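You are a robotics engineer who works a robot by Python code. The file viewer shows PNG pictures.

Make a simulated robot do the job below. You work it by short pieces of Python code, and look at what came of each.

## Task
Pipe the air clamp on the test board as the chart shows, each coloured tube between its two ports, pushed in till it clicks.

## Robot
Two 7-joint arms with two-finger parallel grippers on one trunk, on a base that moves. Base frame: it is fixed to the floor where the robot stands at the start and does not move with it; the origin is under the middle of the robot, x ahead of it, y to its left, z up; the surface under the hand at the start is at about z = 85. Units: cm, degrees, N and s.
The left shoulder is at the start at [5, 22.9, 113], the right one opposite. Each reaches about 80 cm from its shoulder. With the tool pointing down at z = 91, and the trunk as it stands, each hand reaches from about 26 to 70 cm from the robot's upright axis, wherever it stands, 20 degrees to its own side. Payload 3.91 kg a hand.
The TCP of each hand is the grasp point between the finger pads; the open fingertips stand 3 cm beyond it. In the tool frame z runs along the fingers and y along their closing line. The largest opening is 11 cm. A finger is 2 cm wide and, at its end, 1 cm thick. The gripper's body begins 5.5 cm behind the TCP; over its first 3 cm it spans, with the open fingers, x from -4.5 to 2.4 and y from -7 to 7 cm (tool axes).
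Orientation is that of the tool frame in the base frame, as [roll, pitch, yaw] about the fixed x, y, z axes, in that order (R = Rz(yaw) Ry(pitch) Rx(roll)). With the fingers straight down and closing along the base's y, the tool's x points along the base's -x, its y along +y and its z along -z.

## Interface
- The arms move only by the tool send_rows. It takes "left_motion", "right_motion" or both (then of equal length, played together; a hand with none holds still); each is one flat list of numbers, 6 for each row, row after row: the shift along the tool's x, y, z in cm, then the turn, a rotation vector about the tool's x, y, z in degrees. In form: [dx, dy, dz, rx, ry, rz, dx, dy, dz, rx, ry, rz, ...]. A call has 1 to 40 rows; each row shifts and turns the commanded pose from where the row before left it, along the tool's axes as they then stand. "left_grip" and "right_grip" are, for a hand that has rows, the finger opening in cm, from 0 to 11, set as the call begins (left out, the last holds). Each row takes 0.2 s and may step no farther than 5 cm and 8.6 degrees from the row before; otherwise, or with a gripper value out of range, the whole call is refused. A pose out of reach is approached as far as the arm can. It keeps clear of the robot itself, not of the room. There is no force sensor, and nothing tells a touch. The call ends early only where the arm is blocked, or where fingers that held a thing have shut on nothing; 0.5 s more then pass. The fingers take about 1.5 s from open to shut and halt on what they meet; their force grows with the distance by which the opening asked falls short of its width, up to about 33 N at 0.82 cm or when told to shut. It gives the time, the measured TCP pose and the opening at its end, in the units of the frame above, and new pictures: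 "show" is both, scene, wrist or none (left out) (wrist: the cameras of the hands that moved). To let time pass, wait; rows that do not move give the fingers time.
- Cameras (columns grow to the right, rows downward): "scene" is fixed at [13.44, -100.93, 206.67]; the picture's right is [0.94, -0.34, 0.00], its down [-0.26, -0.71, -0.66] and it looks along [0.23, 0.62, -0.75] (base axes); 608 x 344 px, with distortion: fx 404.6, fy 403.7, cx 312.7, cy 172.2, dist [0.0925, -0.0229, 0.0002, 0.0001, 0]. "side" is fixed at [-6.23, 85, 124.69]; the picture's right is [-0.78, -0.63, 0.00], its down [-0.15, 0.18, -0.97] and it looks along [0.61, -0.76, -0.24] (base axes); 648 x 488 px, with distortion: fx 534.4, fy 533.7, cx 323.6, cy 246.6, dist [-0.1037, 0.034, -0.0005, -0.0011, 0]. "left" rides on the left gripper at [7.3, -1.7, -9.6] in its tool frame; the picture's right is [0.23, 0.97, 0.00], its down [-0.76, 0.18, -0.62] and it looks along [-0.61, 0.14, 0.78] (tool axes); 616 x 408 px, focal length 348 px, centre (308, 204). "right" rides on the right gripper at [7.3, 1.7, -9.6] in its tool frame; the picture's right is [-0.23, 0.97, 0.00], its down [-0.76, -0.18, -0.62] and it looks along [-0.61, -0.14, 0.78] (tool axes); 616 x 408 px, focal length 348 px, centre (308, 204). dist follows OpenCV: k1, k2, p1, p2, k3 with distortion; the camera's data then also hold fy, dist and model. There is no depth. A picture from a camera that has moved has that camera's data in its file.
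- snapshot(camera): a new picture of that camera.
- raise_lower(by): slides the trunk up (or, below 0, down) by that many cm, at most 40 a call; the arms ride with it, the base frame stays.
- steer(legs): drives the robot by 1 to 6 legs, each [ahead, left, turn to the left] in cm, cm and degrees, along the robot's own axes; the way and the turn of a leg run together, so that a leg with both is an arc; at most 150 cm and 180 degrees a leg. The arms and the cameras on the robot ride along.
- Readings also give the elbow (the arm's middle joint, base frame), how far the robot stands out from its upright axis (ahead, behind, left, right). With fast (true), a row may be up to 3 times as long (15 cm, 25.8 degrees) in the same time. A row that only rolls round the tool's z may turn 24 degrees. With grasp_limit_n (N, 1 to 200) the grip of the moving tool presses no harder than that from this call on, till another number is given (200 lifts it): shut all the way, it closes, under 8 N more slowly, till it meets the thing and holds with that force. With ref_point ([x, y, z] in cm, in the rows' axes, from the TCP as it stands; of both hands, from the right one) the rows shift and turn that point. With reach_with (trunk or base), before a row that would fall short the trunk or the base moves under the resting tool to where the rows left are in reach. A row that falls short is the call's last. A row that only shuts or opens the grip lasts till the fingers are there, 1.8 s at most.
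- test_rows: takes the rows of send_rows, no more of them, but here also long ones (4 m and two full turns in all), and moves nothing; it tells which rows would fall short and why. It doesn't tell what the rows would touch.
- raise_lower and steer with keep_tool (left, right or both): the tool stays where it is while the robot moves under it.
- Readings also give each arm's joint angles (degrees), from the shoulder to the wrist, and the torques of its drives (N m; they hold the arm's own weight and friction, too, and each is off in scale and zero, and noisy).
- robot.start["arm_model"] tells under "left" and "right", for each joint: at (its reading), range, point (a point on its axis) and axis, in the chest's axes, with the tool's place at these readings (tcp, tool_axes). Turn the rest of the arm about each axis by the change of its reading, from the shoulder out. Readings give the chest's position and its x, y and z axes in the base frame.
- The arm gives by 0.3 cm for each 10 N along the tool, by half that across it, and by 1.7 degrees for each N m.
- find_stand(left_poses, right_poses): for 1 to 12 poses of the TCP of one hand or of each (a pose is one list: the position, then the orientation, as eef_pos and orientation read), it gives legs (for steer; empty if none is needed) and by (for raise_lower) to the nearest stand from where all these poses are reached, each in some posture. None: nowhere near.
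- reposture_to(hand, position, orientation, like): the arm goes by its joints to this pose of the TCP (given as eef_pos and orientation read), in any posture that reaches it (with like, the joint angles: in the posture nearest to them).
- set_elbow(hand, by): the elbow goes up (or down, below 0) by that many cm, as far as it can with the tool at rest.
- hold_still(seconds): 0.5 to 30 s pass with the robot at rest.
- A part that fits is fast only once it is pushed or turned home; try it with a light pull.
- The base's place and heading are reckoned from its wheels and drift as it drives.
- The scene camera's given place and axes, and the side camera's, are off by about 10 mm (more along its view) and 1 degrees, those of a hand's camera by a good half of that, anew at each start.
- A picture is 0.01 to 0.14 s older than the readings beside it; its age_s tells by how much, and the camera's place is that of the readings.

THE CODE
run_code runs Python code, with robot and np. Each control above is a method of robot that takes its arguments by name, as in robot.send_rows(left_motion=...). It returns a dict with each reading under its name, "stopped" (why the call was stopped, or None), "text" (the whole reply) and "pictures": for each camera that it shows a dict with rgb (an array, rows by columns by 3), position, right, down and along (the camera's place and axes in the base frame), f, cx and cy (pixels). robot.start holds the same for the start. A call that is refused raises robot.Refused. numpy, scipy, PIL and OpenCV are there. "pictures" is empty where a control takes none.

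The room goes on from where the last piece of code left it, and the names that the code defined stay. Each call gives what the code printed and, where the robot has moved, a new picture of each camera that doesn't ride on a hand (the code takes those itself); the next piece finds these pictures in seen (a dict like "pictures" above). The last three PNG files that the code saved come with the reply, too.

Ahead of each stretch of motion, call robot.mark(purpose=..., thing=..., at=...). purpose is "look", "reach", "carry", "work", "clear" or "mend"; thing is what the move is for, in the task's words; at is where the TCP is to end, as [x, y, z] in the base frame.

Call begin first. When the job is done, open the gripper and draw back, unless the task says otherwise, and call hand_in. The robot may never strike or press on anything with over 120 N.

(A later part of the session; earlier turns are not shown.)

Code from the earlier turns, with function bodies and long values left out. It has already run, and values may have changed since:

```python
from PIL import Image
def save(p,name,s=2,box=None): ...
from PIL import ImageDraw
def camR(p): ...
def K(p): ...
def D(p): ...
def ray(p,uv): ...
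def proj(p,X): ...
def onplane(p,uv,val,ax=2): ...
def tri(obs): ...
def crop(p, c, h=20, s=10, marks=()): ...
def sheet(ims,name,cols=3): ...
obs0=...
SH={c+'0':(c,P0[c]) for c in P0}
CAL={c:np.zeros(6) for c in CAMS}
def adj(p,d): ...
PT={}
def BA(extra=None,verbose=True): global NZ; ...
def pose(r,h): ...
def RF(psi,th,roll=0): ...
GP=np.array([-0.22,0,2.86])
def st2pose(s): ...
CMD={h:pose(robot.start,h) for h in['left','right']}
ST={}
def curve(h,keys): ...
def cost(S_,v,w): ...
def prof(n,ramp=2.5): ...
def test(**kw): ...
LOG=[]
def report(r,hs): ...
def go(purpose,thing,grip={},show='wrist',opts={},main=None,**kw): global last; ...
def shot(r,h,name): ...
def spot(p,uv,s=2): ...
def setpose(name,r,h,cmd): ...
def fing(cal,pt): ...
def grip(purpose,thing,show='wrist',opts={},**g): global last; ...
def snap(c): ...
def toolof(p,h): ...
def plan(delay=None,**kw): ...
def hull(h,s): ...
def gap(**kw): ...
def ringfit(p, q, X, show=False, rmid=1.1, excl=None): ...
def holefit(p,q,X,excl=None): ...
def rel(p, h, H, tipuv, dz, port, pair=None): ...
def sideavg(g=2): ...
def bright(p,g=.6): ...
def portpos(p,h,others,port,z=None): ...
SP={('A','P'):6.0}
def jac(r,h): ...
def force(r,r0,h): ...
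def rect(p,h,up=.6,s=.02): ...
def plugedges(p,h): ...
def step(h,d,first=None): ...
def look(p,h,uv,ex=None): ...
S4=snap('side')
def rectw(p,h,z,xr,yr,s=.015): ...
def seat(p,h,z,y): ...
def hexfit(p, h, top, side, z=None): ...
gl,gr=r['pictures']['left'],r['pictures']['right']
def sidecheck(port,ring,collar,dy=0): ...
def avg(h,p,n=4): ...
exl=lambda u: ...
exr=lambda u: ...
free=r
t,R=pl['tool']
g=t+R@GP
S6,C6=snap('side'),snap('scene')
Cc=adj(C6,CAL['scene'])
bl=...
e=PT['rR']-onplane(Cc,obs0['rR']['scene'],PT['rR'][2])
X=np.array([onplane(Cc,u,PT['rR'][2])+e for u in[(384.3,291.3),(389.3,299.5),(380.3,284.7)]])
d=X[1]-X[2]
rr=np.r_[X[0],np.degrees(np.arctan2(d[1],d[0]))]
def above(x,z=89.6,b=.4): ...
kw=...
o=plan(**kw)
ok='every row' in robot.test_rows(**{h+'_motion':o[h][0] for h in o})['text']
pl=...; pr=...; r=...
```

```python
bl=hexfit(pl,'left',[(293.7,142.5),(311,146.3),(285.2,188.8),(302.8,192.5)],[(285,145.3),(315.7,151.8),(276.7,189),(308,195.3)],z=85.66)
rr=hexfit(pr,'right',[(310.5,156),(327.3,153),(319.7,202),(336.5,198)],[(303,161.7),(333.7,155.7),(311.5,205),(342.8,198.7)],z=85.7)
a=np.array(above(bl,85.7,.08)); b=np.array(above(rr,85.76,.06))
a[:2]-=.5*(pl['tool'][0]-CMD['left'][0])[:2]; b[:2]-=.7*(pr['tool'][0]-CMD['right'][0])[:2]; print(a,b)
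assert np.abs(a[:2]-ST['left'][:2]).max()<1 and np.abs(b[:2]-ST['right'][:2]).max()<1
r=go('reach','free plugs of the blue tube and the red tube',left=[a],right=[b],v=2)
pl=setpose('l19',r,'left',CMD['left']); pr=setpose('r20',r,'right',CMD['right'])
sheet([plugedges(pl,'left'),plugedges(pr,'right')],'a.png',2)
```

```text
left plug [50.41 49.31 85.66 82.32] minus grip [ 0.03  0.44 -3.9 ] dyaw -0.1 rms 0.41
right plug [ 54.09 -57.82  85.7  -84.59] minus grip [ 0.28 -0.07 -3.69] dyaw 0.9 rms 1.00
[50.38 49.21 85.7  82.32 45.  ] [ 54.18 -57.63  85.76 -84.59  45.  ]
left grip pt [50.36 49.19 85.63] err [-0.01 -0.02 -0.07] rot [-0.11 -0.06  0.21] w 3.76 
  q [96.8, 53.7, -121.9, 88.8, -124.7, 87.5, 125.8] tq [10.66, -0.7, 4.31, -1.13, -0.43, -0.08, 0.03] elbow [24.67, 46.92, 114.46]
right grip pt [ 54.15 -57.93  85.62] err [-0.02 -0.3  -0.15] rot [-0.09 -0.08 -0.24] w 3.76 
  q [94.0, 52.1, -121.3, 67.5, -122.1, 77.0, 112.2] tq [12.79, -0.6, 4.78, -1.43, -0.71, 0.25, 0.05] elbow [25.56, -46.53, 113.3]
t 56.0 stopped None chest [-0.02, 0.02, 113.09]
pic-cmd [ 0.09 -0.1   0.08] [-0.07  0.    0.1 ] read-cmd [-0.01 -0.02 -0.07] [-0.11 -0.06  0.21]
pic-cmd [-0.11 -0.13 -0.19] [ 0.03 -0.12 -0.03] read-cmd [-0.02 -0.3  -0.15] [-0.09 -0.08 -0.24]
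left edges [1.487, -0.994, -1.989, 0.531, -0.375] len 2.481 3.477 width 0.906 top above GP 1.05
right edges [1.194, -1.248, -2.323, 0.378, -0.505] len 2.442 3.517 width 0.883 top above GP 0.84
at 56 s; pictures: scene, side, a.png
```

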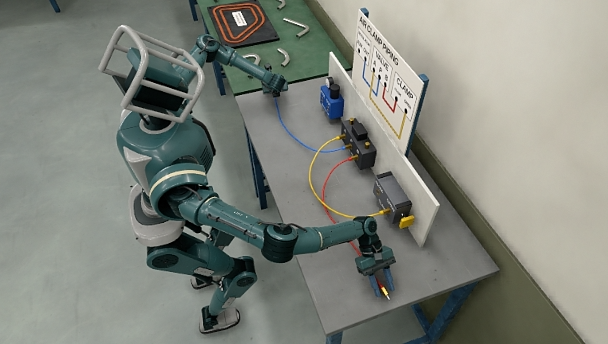

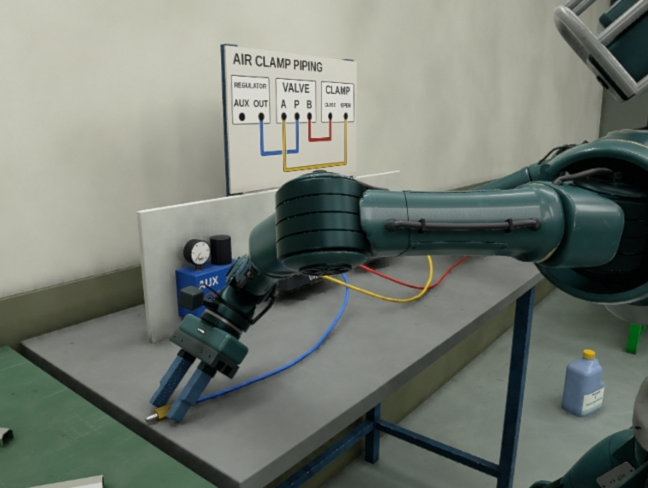

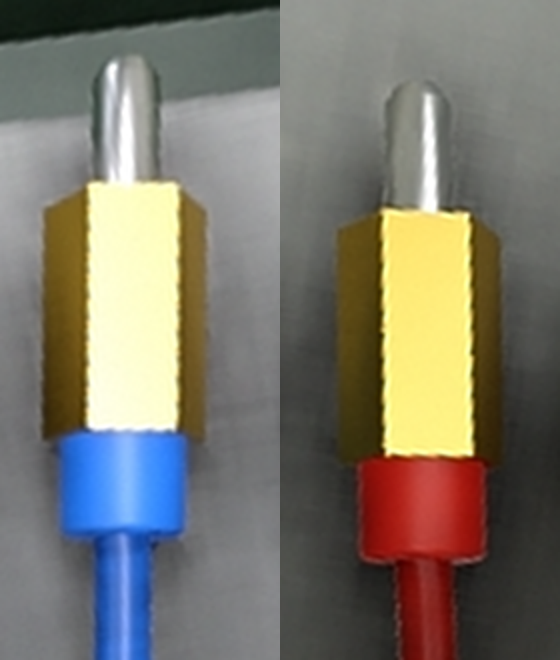

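```python
r=grip('reach','free plugs of the blue tube and the red tube',left=0,right=0)
ims=[plugedges(r['pictures']['left'],'left'),plugedges(r['pictures']['right'],'right')]
kw=dict(left=[[50.9,47.3,91.5,77,45],[54.5,34,97.5,38,45],[59.8,22.7,95,5,45],[62.55,21.25,92.55,0,45]],
        right=[[54.4,-56.3,91.5,-79,45],[56,-42,99,-40,45],[58.8,-29.5,98,-7,45],[61,-26.6,94.5,-1,45],[62.8,-26.3,92.57,0,45]])
gap(**kw); o=plan(**kw); tx=robot.test_rows(**{h+'_motion':o[h][0] for h in o})['text']; print(tx)
if 'every row' in tx and all(1.25<r[h+'_gripper_width']<1.7 for h in o):
    r=go('carry','blue tube to regulator port OUT, red tube to clamp port CLOSE',main='left',**kw); free=r
    pl=setpose('l20',r,'left',CMD['left']); pr=setpose('r21',r,'right',CMD['right'])
    ims+=[plugedges(pl,'left'),plugedges(pr,'right')]
    save(np.hstack([pl['rgb'],pr['rgb']]),'b.png',1.5)
    S5=sideavg(); sheet([crop(S5,(246,292),21,20),crop(S5,(384,244),21,20)],'c.png',2)
sheet(ims,'a.png',4)
```

```text
left grip pt [50.38 49.16 85.63] err [ 0.   -0.05 -0.07] rot [-0.11 -0.06  0.11] w 1.57 
  q [96.8, 53.6, -122.0, 88.8, -124.7, 87.6, 125.9] tq [11.59, -0.31, 4.44, -1.13, -0.5, 0.13, -0.03] elbow [24.67, 46.92, 114.46]
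right grip pt [ 54.14 -57.91  85.56] err [-0.04 -0.29 -0.2 ] rot [ 0.11 -0.13  0.03] w 1.49 
  q [94.0, 52.2, -121.3, 67.6, -122.2, 76.9, 112.2] tq [13.15, -0.48, 4.6, -1.62, -0.6, 0.26, 0.01] elbow [25.56, -46.53, 113.3]
t 56.8 stopped None chest [-0.01, 0.02, 113.06]
left edges [1.52, -0.939, -1.95, 0.422, -0.485] len 2.459 3.470 width 0.906 top above GP 0.93
right edges [1.256, -1.208, -2.278, 0.3, -0.586] len 2.464 3.534 width 0.886 top above GP 0.96
gap [70. 69. 67. 62. 58. 54. 51. 48. 46. 43. 40. 38. 35. 34. 34. 34.]
every row is in reach
left grip pt [62.61 21.25 92.47] err [ 0.07 -0.02 -0.08] rot [0.14 0.1  0.34] w 1.57 
  q [103.3, 42.9, -116.8, 99.1, -129.3, 51.0, 76.8] tq [13.8, -1.08, 6.43, -0.87, -0.69, -0.22, -0.01] elbow [28.32, 42.98, 117.71]
right grip pt [ 62.79 -26.34  92.5 ] err [-0.   -0.02 -0.07] rot [-0.21  0.1  -0.41] w 1.49 
  q [104.4, 49.3, -118.5, 98.5, -127.6, 46.5, 70.4] tq [12.99, -1.3, 6.9, -1.07, -0.56, -0.21, 0.03] elbow [25.96, -45.05, 117.55]
t 60.4 stopped None chest [-0.07, -0.01, 112.94]
pic-cmd [0.13 0.19 0.  ] [0.26 0.16 0.21] read-cmd [ 0.07 -0.02 -0.08] [0.14 0.1  0.34]
pic-cmd [-0.11  0.16 -0.37] [-0.07  0.05 -0.28] read-cmd [-0.   -0.02 -0.07] [-0.21  0.1  -0.41]
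left edges [1.514, -0.943, -1.983, 0.422, -0.48] len 2.457 3.497 width 0.903 top above GP 0.92
right edges [1.244, -1.207, -2.255, 0.293, -0.587] len 2.451 3.499 width 0.881 top above GP 0.89
at 60 s; pictures: scene, side, b.png, c.png, a.png
```

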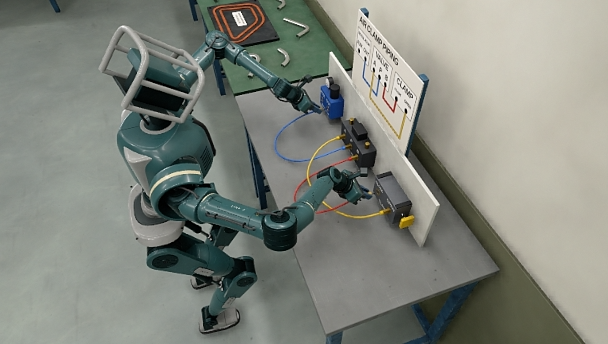

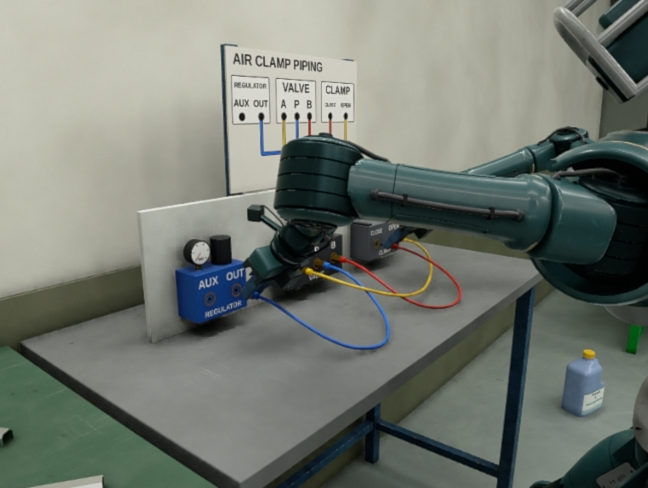

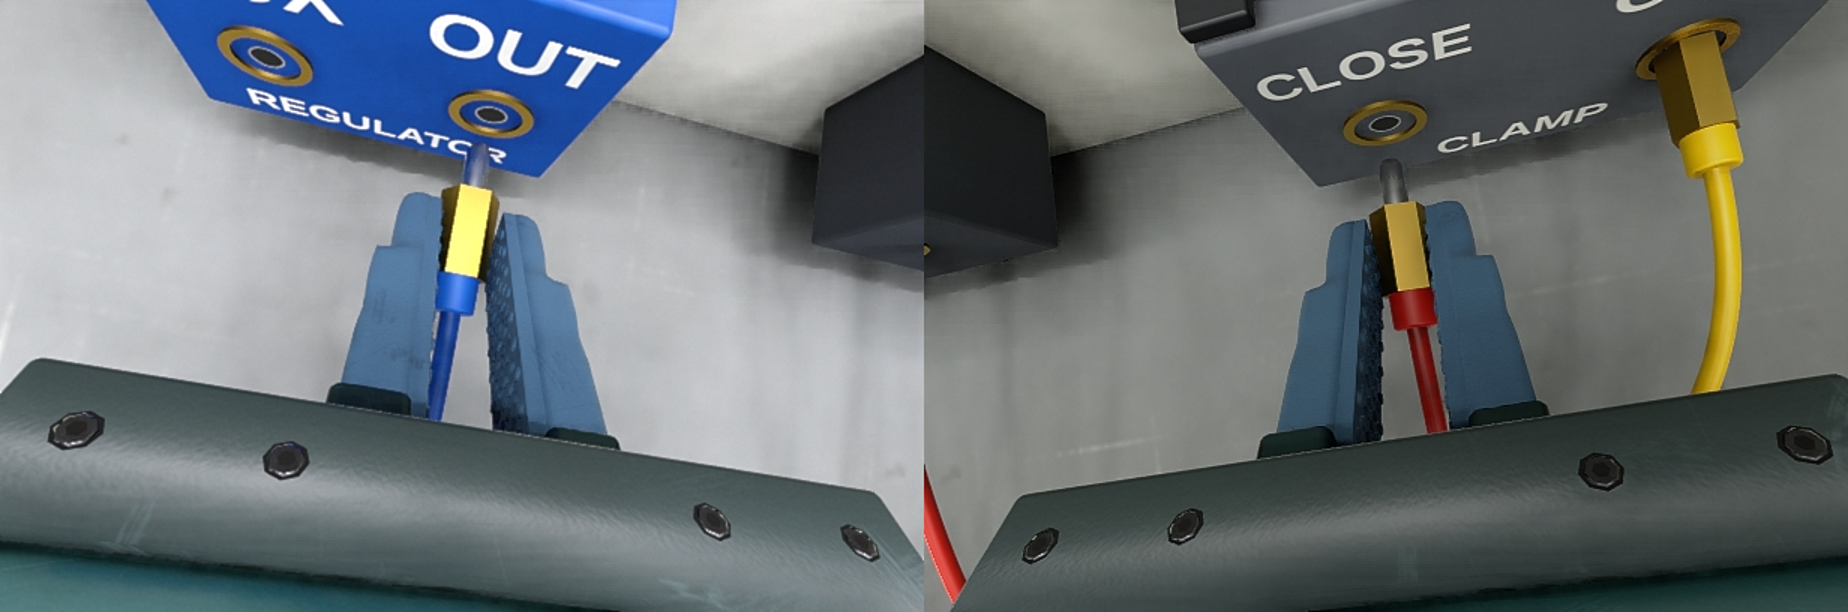

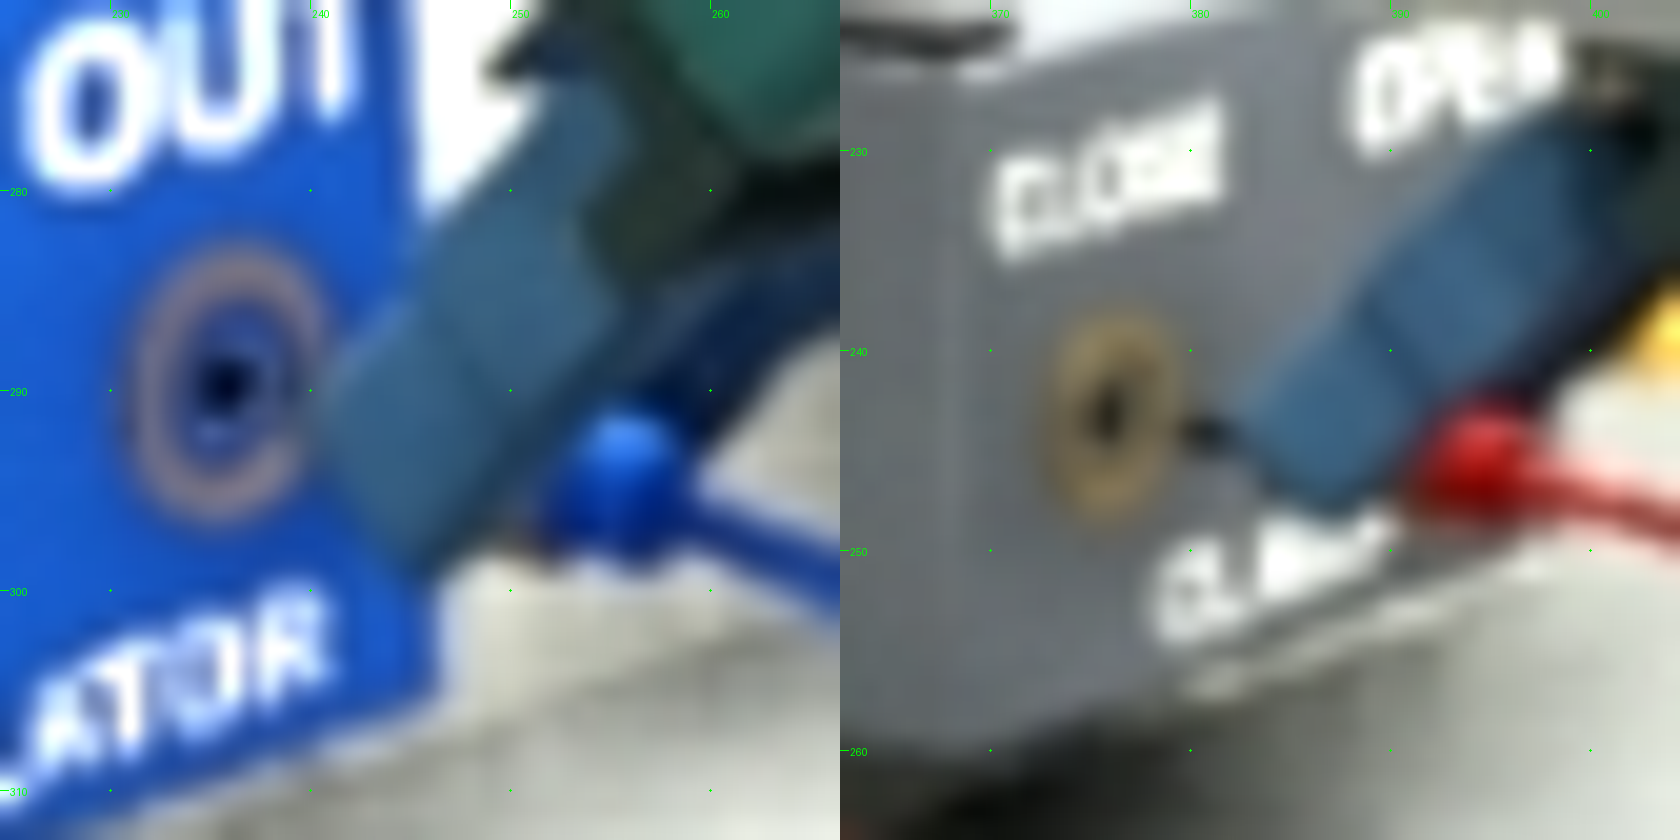

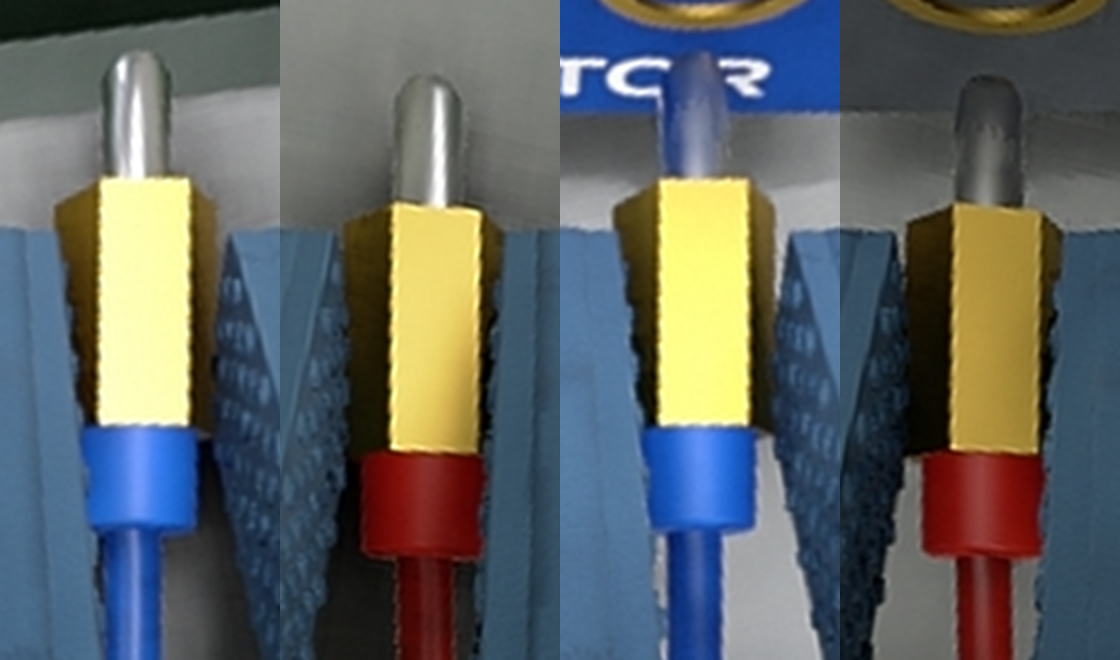

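```python
SP['AUX','OUT']=6.4
portpos(pl,'left',['AUX','OUT'],'OUT')
portpos(pr,'right',['CLOSE'],'CLOSE',z=92.38)
sidecheck('OUT',(235.8,289.8),(255.3,294.9),.15); sidecheck('CLOSE',(376.1,243.2),(394.7,245.6),.1); sidecheck('A',(298.4,269.1),(314.6,271.9),0)
def nip(p,h,dz):
    im,xs,ys=rect(p,h,up=dz); I=Image.fromarray(im.astype(np.uint8)).resize((420,990)).crop((0,0,420,400)); d=ImageDraw.Draw(I); d.line([211,0,211,400],fill=(255,0,255)); return I
sheet([nip(LOG[-2][0]['pictures']['left'],'left',-.12),nip(LOG[-2][0]['pictures']['right'],'right',0),nip(gl,'left',-.12),nip(gr,'right',-.05)],'a.png',4)
```

```text
ring (array([66.51, 27.54, 92.67]), np.float64(1.07), 60, np.float64(0.024)) hole [66.61 27.57 92.52] 0.439 60 0.007
   ring (array([66.51, 21.21, 92.64]), np.float64(1.074), 60, np.float64(0.024)) hole [66.61 21.2  92.51] 0.439 60 0.005
port [66.63 21.19 92.46] grip [62.64 21.35 92.51] port-grip [ 3.99 -0.16 -0.05] px [326.99  76.29]
   ring (array([ 66.4 , -26.38,  92.66]), np.float64(1.075), 60, np.float64(0.02)) hole [ 66.5  -26.38  92.58] 0.443 60 0.005
port [ 66.6  -26.36  92.38] grip [ 62.74 -26.25  92.35] port-grip [ 3.86 -0.12  0.03] px [306.78  82.11]
OUT collar-port [-5.38  0.15  0.16]
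CLOSE collar-port [-5.57  0.1   0.2 ]
A collar-port [-4.46 -0.    0.18]
at 60 s; pictures: a.png
```

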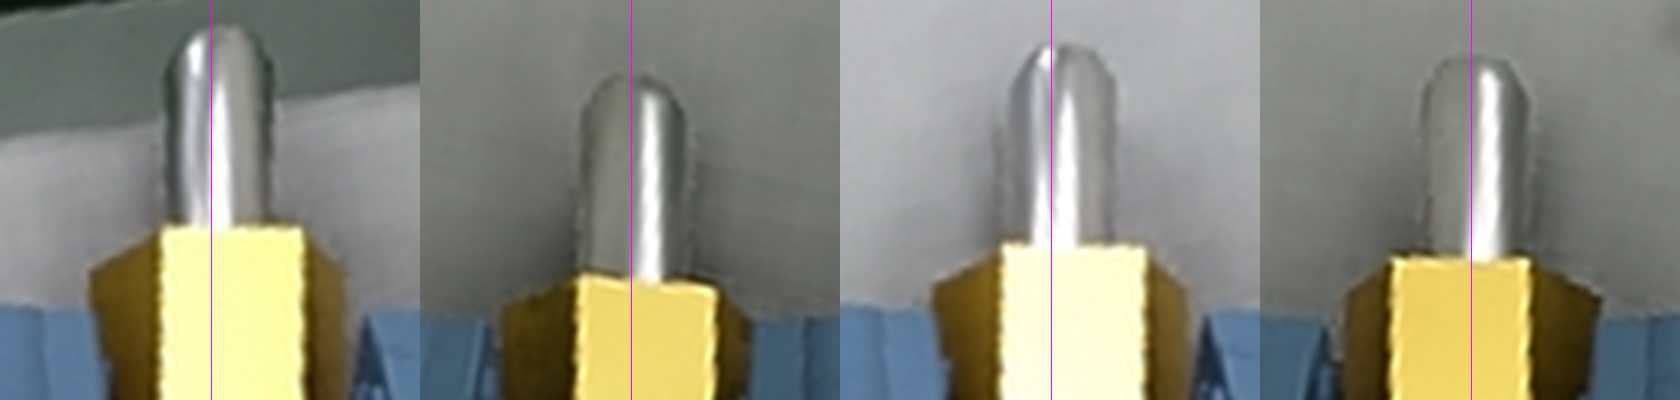

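```python
TH='blue tube into regulator port OUT, red tube into clamp port CLOSE'
r=go('work',TH,v=.6,**step('left',[.95,-.11,.04],.45),**step('right',[1.13,-.11,.03],.55))
pl=setpose('l21',r,'left',CMD['left']); pr=setpose('r22',r,'right',CMD['right']); force(r,free,'left');force(r,free,'right')
sheet([crop(bright(pl,.6),(318,104),21,20),crop(bright(pr,.5),(311,110),21,20)],'a.png',2)
```

```text
left grip pt [63.44 21.17 92.49] err [-0.05  0.02 -0.1 ] rot [0.07 0.1  0.37] w 1.57 
  q [102.9, 41.6, -116.4, 96.9, -128.4, 50.4, 75.9] tq [14.33, -0.2, 6.7, -0.91, -0.76, -0.2, 0.01] elbow [29.11, 42.03, 117.44]
right grip pt [ 63.89 -26.57  92.52] err [-0.03 -0.14 -0.08] rot [-0.21  0.1  -0.41] w 1.49 
  q [103.9, 48.0, -118.1, 95.4, -125.9, 45.5, 68.5] tq [12.45, -1.37, 6.61, -0.99, -0.56, -0.4, 0.02] elbow [26.95, -44.95, 117.39]
t 61.3 stopped None chest [-0.08, -0.01, 112.93]
pic-cmd [0.01 0.   0.01] [0.12 0.11 0.27] read-cmd [-0.05  0.02 -0.1 ] [0.07 0.1  0.37]
pic-cmd [-0.12 -0.   -0.24] [-0.15  0.09 -0.37] read-cmd [-0.03 -0.14 -0.08] [-0.21  0.1  -0.41]
force [-0.74  0.54  1.24]
force [ 1.6   0.65 -1.49]
at 61 s; pictures: scene, side, a.png
```

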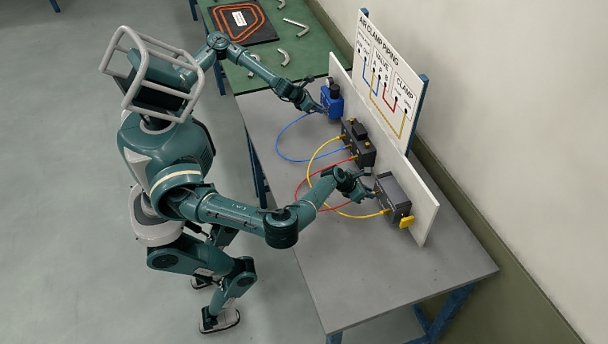

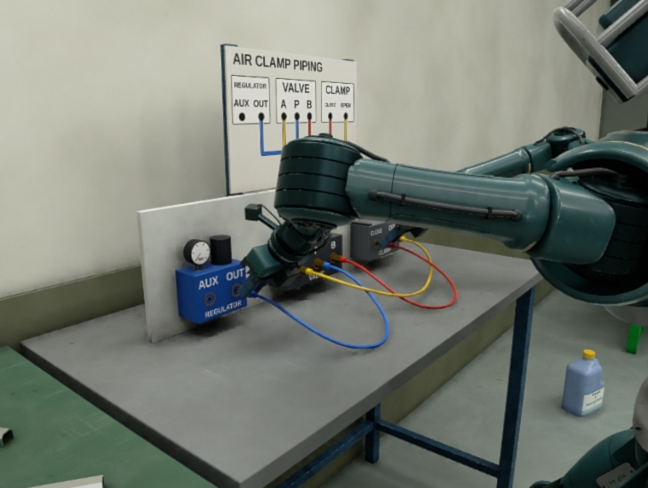

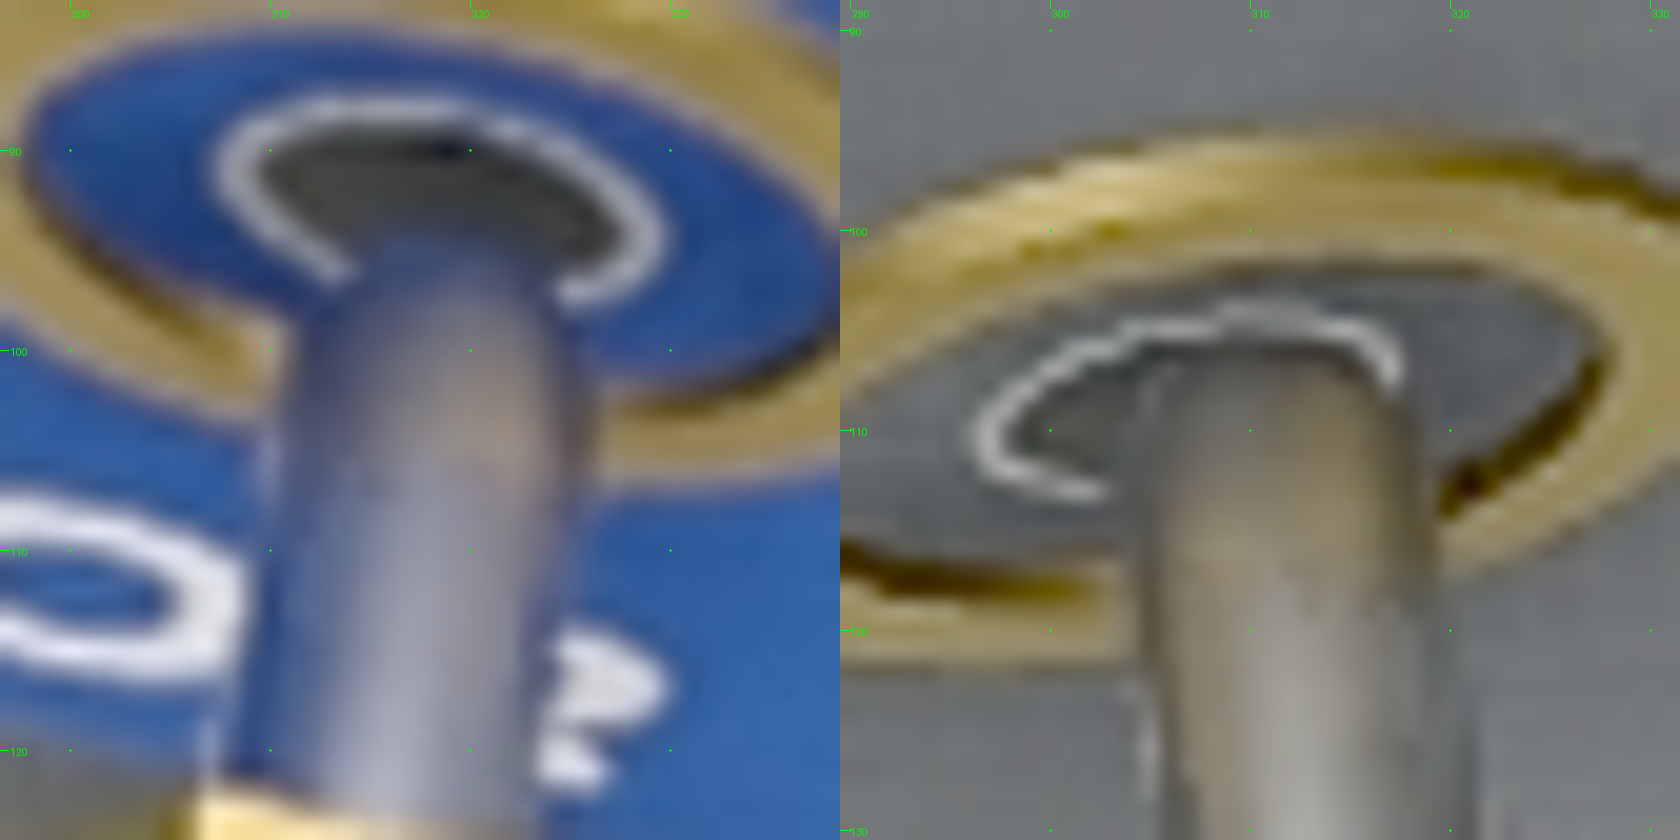

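```python
free=r
r=go('work',TH,n=3,**step('left',[.7,.07,.02],.15),**step('right',[.6,.13,-.04],.05))
pl=setpose('l22',r,'left',CMD['left']); pr=setpose('r23',r,'right',CMD['right']); Fl=force(r,free,'left');Fr=force(r,free,'right')
ims=[crop(bright(pl,.6),(318,112),21,15),crop(bright(pr,.5),(311,120),21,15)]
adv=[r[h+'_eef_pos'][0]-free[h+'_eef_pos'][0] for h in('left','right')]; print(adv)
if Fl[0]<5 and Fr[0]<5 and min(adv)>.38:
    r=go('work',TH,v=.5,**step('left',[2.1,0,0]),**step('right',[2.05,0,0]))
    pl=setpose('l23',r,'left',CMD['left']); pr=setpose('r24',r,'right',CMD['right']); Fl=force(r,free,'left');Fr=force(r,free,'right')
    ims+=[crop(bright(pl),(310,155),52,6),crop(bright(pr),(316,160),52,6)]
sheet(ims,'a.png',2)
```

```text
left grip pt [64.17 21.18 92.54] err [-0.01 -0.04 -0.06] rot [0.07 0.4  0.37] w 1.57 
  q [102.5, 40.8, -116.2, 94.9, -127.2, 49.8, 74.5] tq [15.91, -1.08, 6.92, -2.04, -0.96, -0.51, -0.12] elbow [28.91, 41.83, 117.44]
right grip pt [ 64.36 -26.26  92.31] err [-0.15  0.04 -0.24] rot [-0.14  0.4  -0.44] w 1.49 
  q [103.4, 46.9, -117.8, 93.8, -124.9, 45.3, 67.7] tq [14.94, -1.99, 7.79, -1.72, -0.93, -0.68, -0.02] elbow [27.14, -44.6, 117.36]
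t 62.2 stopped None chest [-0.12, -0.01, 112.93]
pic-cmd [-0.05 -0.04 -0.22] [0.22 0.39 0.38] read-cmd [-0.01 -0.04 -0.06] [0.07 0.4  0.37]
pic-cmd [-0.17  0.04 -0.29] [-0.2   0.41 -0.44] read-cmd [-0.15  0.04 -0.24] [-0.14  0.4  -0.44]
force [ 3.61 -0.67 -0.13]
force [1.58 0.19 2.78]
[0.740000000000002, 0.4799999999999969]
left grip pt [65.24 21.07 92.47] err [-1.01 -0.16 -0.1 ] rot [0.21 1.2  0.51] w 1.57 
  q [101.7, 38.7, -115.8, 90.2, -123.8, 48.8, 71.0] tq [20.1, -0.69, 10.01, -6.8, -3.12, -2.16, -0.09] elbow [29.95, 40.77, 117.43]
right grip pt [ 65.44 -26.39  92.39] err [-1.09 -0.09 -0.14] rot [-0.28  1.1  -0.38] w 1.48 
  q [103.1, 44.6, -118.2, 89.3, -121.1, 43.8, 64.4] tq [17.93, -2.8, 10.3, -6.33, -2.32, -2.06, 0.0] elbow [27.91, -43.28, 117.18]
t 63.8 stopped None chest [-0.39, 0.09, 112.86]
pic-cmd [-1.12 -0.04 -0.03] [0.36 1.33 0.44] read-cmd [-1.01 -0.16 -0.1 ] [0.21 1.2  0.51]
pic-cmd [-1.24  0.04 -0.15] [-0.18  1.13 -0.33] read-cmd [-1.09 -0.09 -0.14] [-0.28  1.1  -0.38]
force [23.99 -2.49 -0.04]
force [19.98  0.75  1.32]
at 64 s; pictures: scene, side, a.png
```

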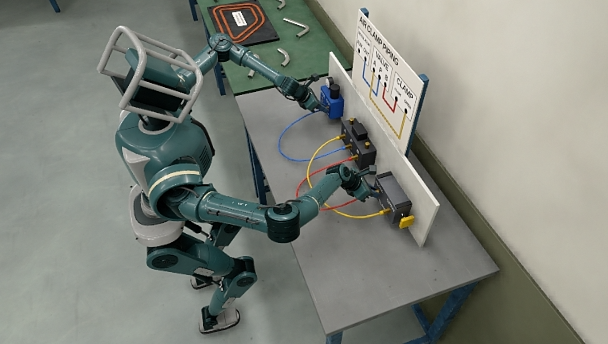

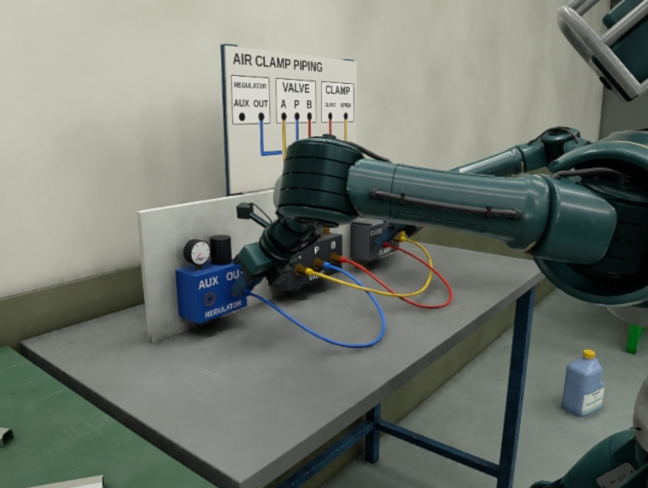

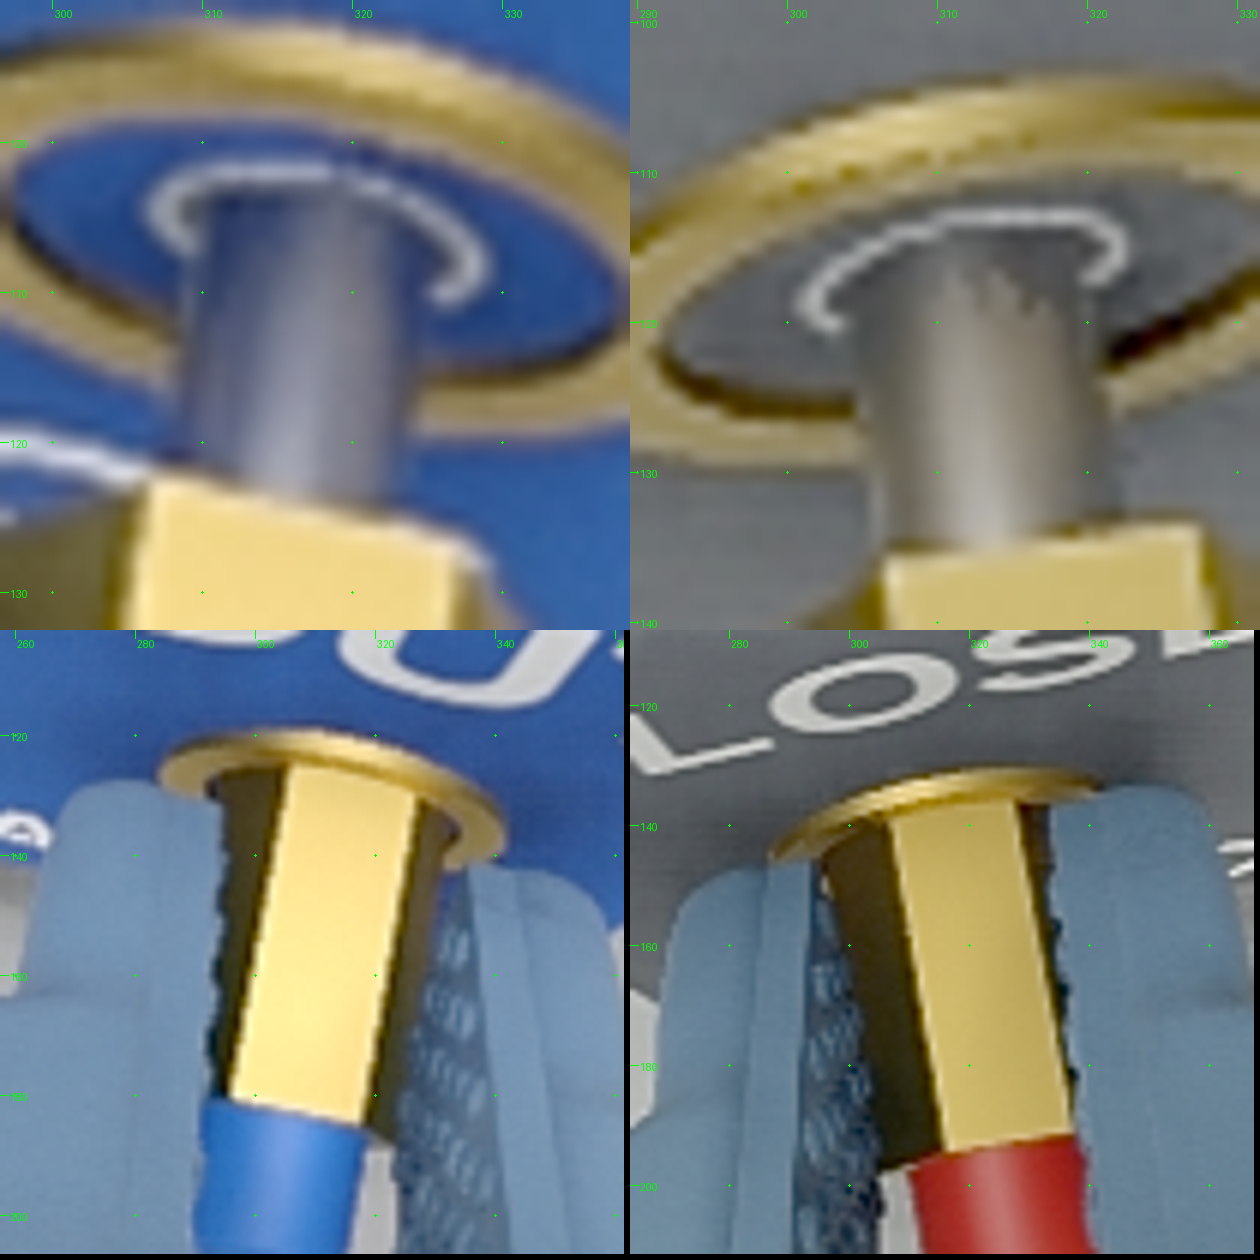

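```python
r=go('work','blue tube at OUT and red tube at CLOSE, light pull',v=.9,**step('left',[-1.55,0,0]),**step('right',[-1.55,0,0]))
pl=setpose('l24',r,'left',CMD['left']); pr=setpose('r25',r,'right',CMD['right']); Fl=force(r,free,'left');Fr=force(r,free,'right')
for p,h in((pl,'left'),(pr,'right')):
    t,R=p['tool']; g=t+R@GP; seat(p,h,g[2]+.65,g[1])
sheet([crop(bright(pl),(310,155),52,6),crop(bright(pr),(316,160),52,6)],'a.png',2)
```

```text
left grip pt [65.21 21.19 92.4 ] err [ 0.47 -0.02 -0.21] rot [-0.07  0.1   0.23] w 1.57 
  q [101.7, 40.2, -115.4, 92.7, -126.7, 48.8, 72.9] tq [15.09, 1.28, 6.52, 0.22, -0.44, 0.42, -0.02] elbow [29.6, 41.82, 116.9]
right grip pt [ 65.48 -26.39  92.41] err [ 0.45 -0.12 -0.16] rot [ 0.21 -0.1  -0.09] w 1.48 
  q [103.0, 46.3, -117.6, 91.8, -124.5, 43.6, 66.7] tq [13.53, 0.02, 6.62, -0.35, -0.31, 0.17, 0.07] elbow [27.46, -44.31, 117.18]
t 64.6 stopped None chest [0.23, -0.02, 112.96]
pic-cmd [ 0.51  0.08 -0.12] [ 0.04  0.22 -0.03] read-cmd [ 0.47 -0.02 -0.21] [-0.07  0.1   0.23]
pic-cmd [ 0.29 -0.06 -0.41] [ 0.21 -0.11 -0.08] read-cmd [ 0.45 -0.12 -0.16] [ 0.21 -0.1  -0.09]
force [-8.    2.3   3.86]
force [-7.52 -1.95  4.1 ]
[66.98 66.91 66.76 66.65 64.33 64.27 63.29] [ 9. 53. 33. 30. 15. 57. 13.]
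[66.86 66.8  66.74 66.65 66.56 64.22 64.16 64.1  63.19 63.14 63.1 ] [13. 67. 12. 41. 18. 11. 39. 11. 12.  8. 14.]
at 65 s; pictures: scene, side, a.png
```

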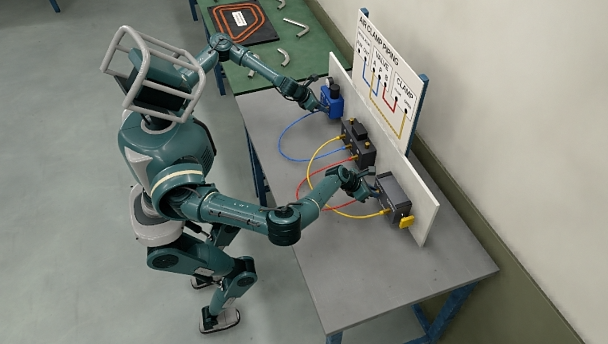

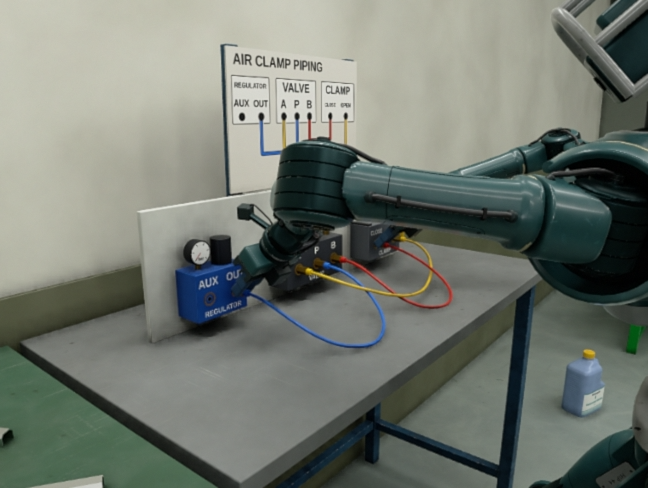

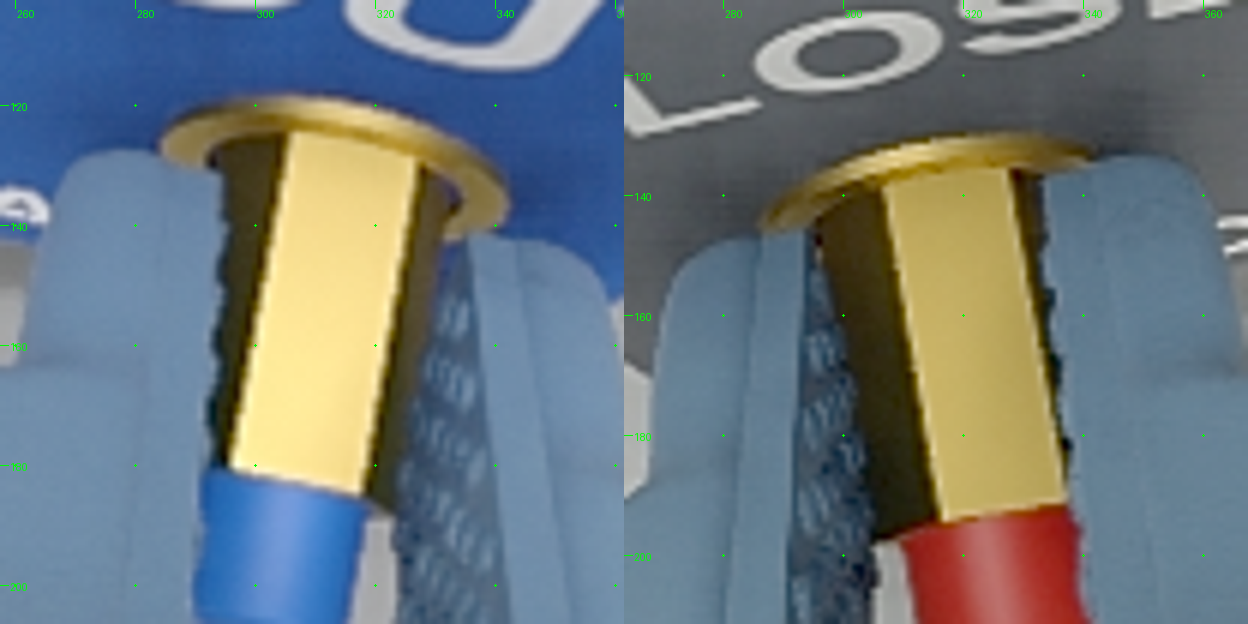

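```python
r=go('clear','blue tube at OUT and red tube at CLOSE',grip={'left':4.5,'right':4.5},n=1,show='none',**step('left',[0,0,0]),**step('right',[0,0,0]))
r=go('clear','test board',**step('left',[-14,0,14]),**step('right',[-14,0,14]))
save(np.hstack([r['pictures']['left']['rgb'],r['pictures']['right']['rgb']]),'a.png',1.5)
save(snap('scene'),'b.png',5,(230,0,460,270)); save(sideavg(1.3),'c.png',4.5,(130,180,480,370))
```

```text
left grip pt [64.63 21.35 92.68] err [-0.11  0.14  0.07] rot [-0.14  0.1   0.06] w 4.47 
  q [102.0, 40.8, -115.4, 93.5, -126.7, 49.1, 72.9] tq [15.22, -0.22, 6.15, -1.19, -0.53, -0.22, -0.06] elbow [29.12, 41.63, 117.49]
right grip pt [ 64.99 -26.46  92.42] err [-0.04 -0.19 -0.15] rot [ 0.21 -0.1  -0.09] w 4.51 
  q [103.1, 46.8, -117.7, 92.5, -124.6, 43.9, 66.9] tq [13.89, -1.95, 6.35, -1.39, -0.38, -0.27, 0.0] elbow [26.94, -44.18, 117.23]
t 65.5 stopped None chest [-0.05, -0.07, 113.07]
left grip pt [ 50.3   21.31 106.68] err [-0.44  0.1   0.07] rot [-0.07  0.1   0.13] w 4.47 
  q [124.1, 56.6, -109.6, 125.5, -112.4, 70.8, 73.9] tq [10.89, -1.98, 5.81, -2.06, -0.6, -0.17, -0.11] elbow [20.55, 47.84, 122.97]
right grip pt [ 51.18 -26.41 106.36] err [ 0.15 -0.14 -0.21] rot [ 0.21 -0.1  -0.09] w 4.51 
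  q [126.1, 65.2, -112.9, 123.9, -111.8, 66.8, 64.2] tq [8.86, -4.3, 6.18, -2.14, -0.53, -0.43, -0.01] elbow [17.34, -50.28, 121.24]
t 67.6 stopped None chest [-0.06, 0.01, 113.07]
at 68 s; pictures: scene, side, a.png, b.png, c.png
```

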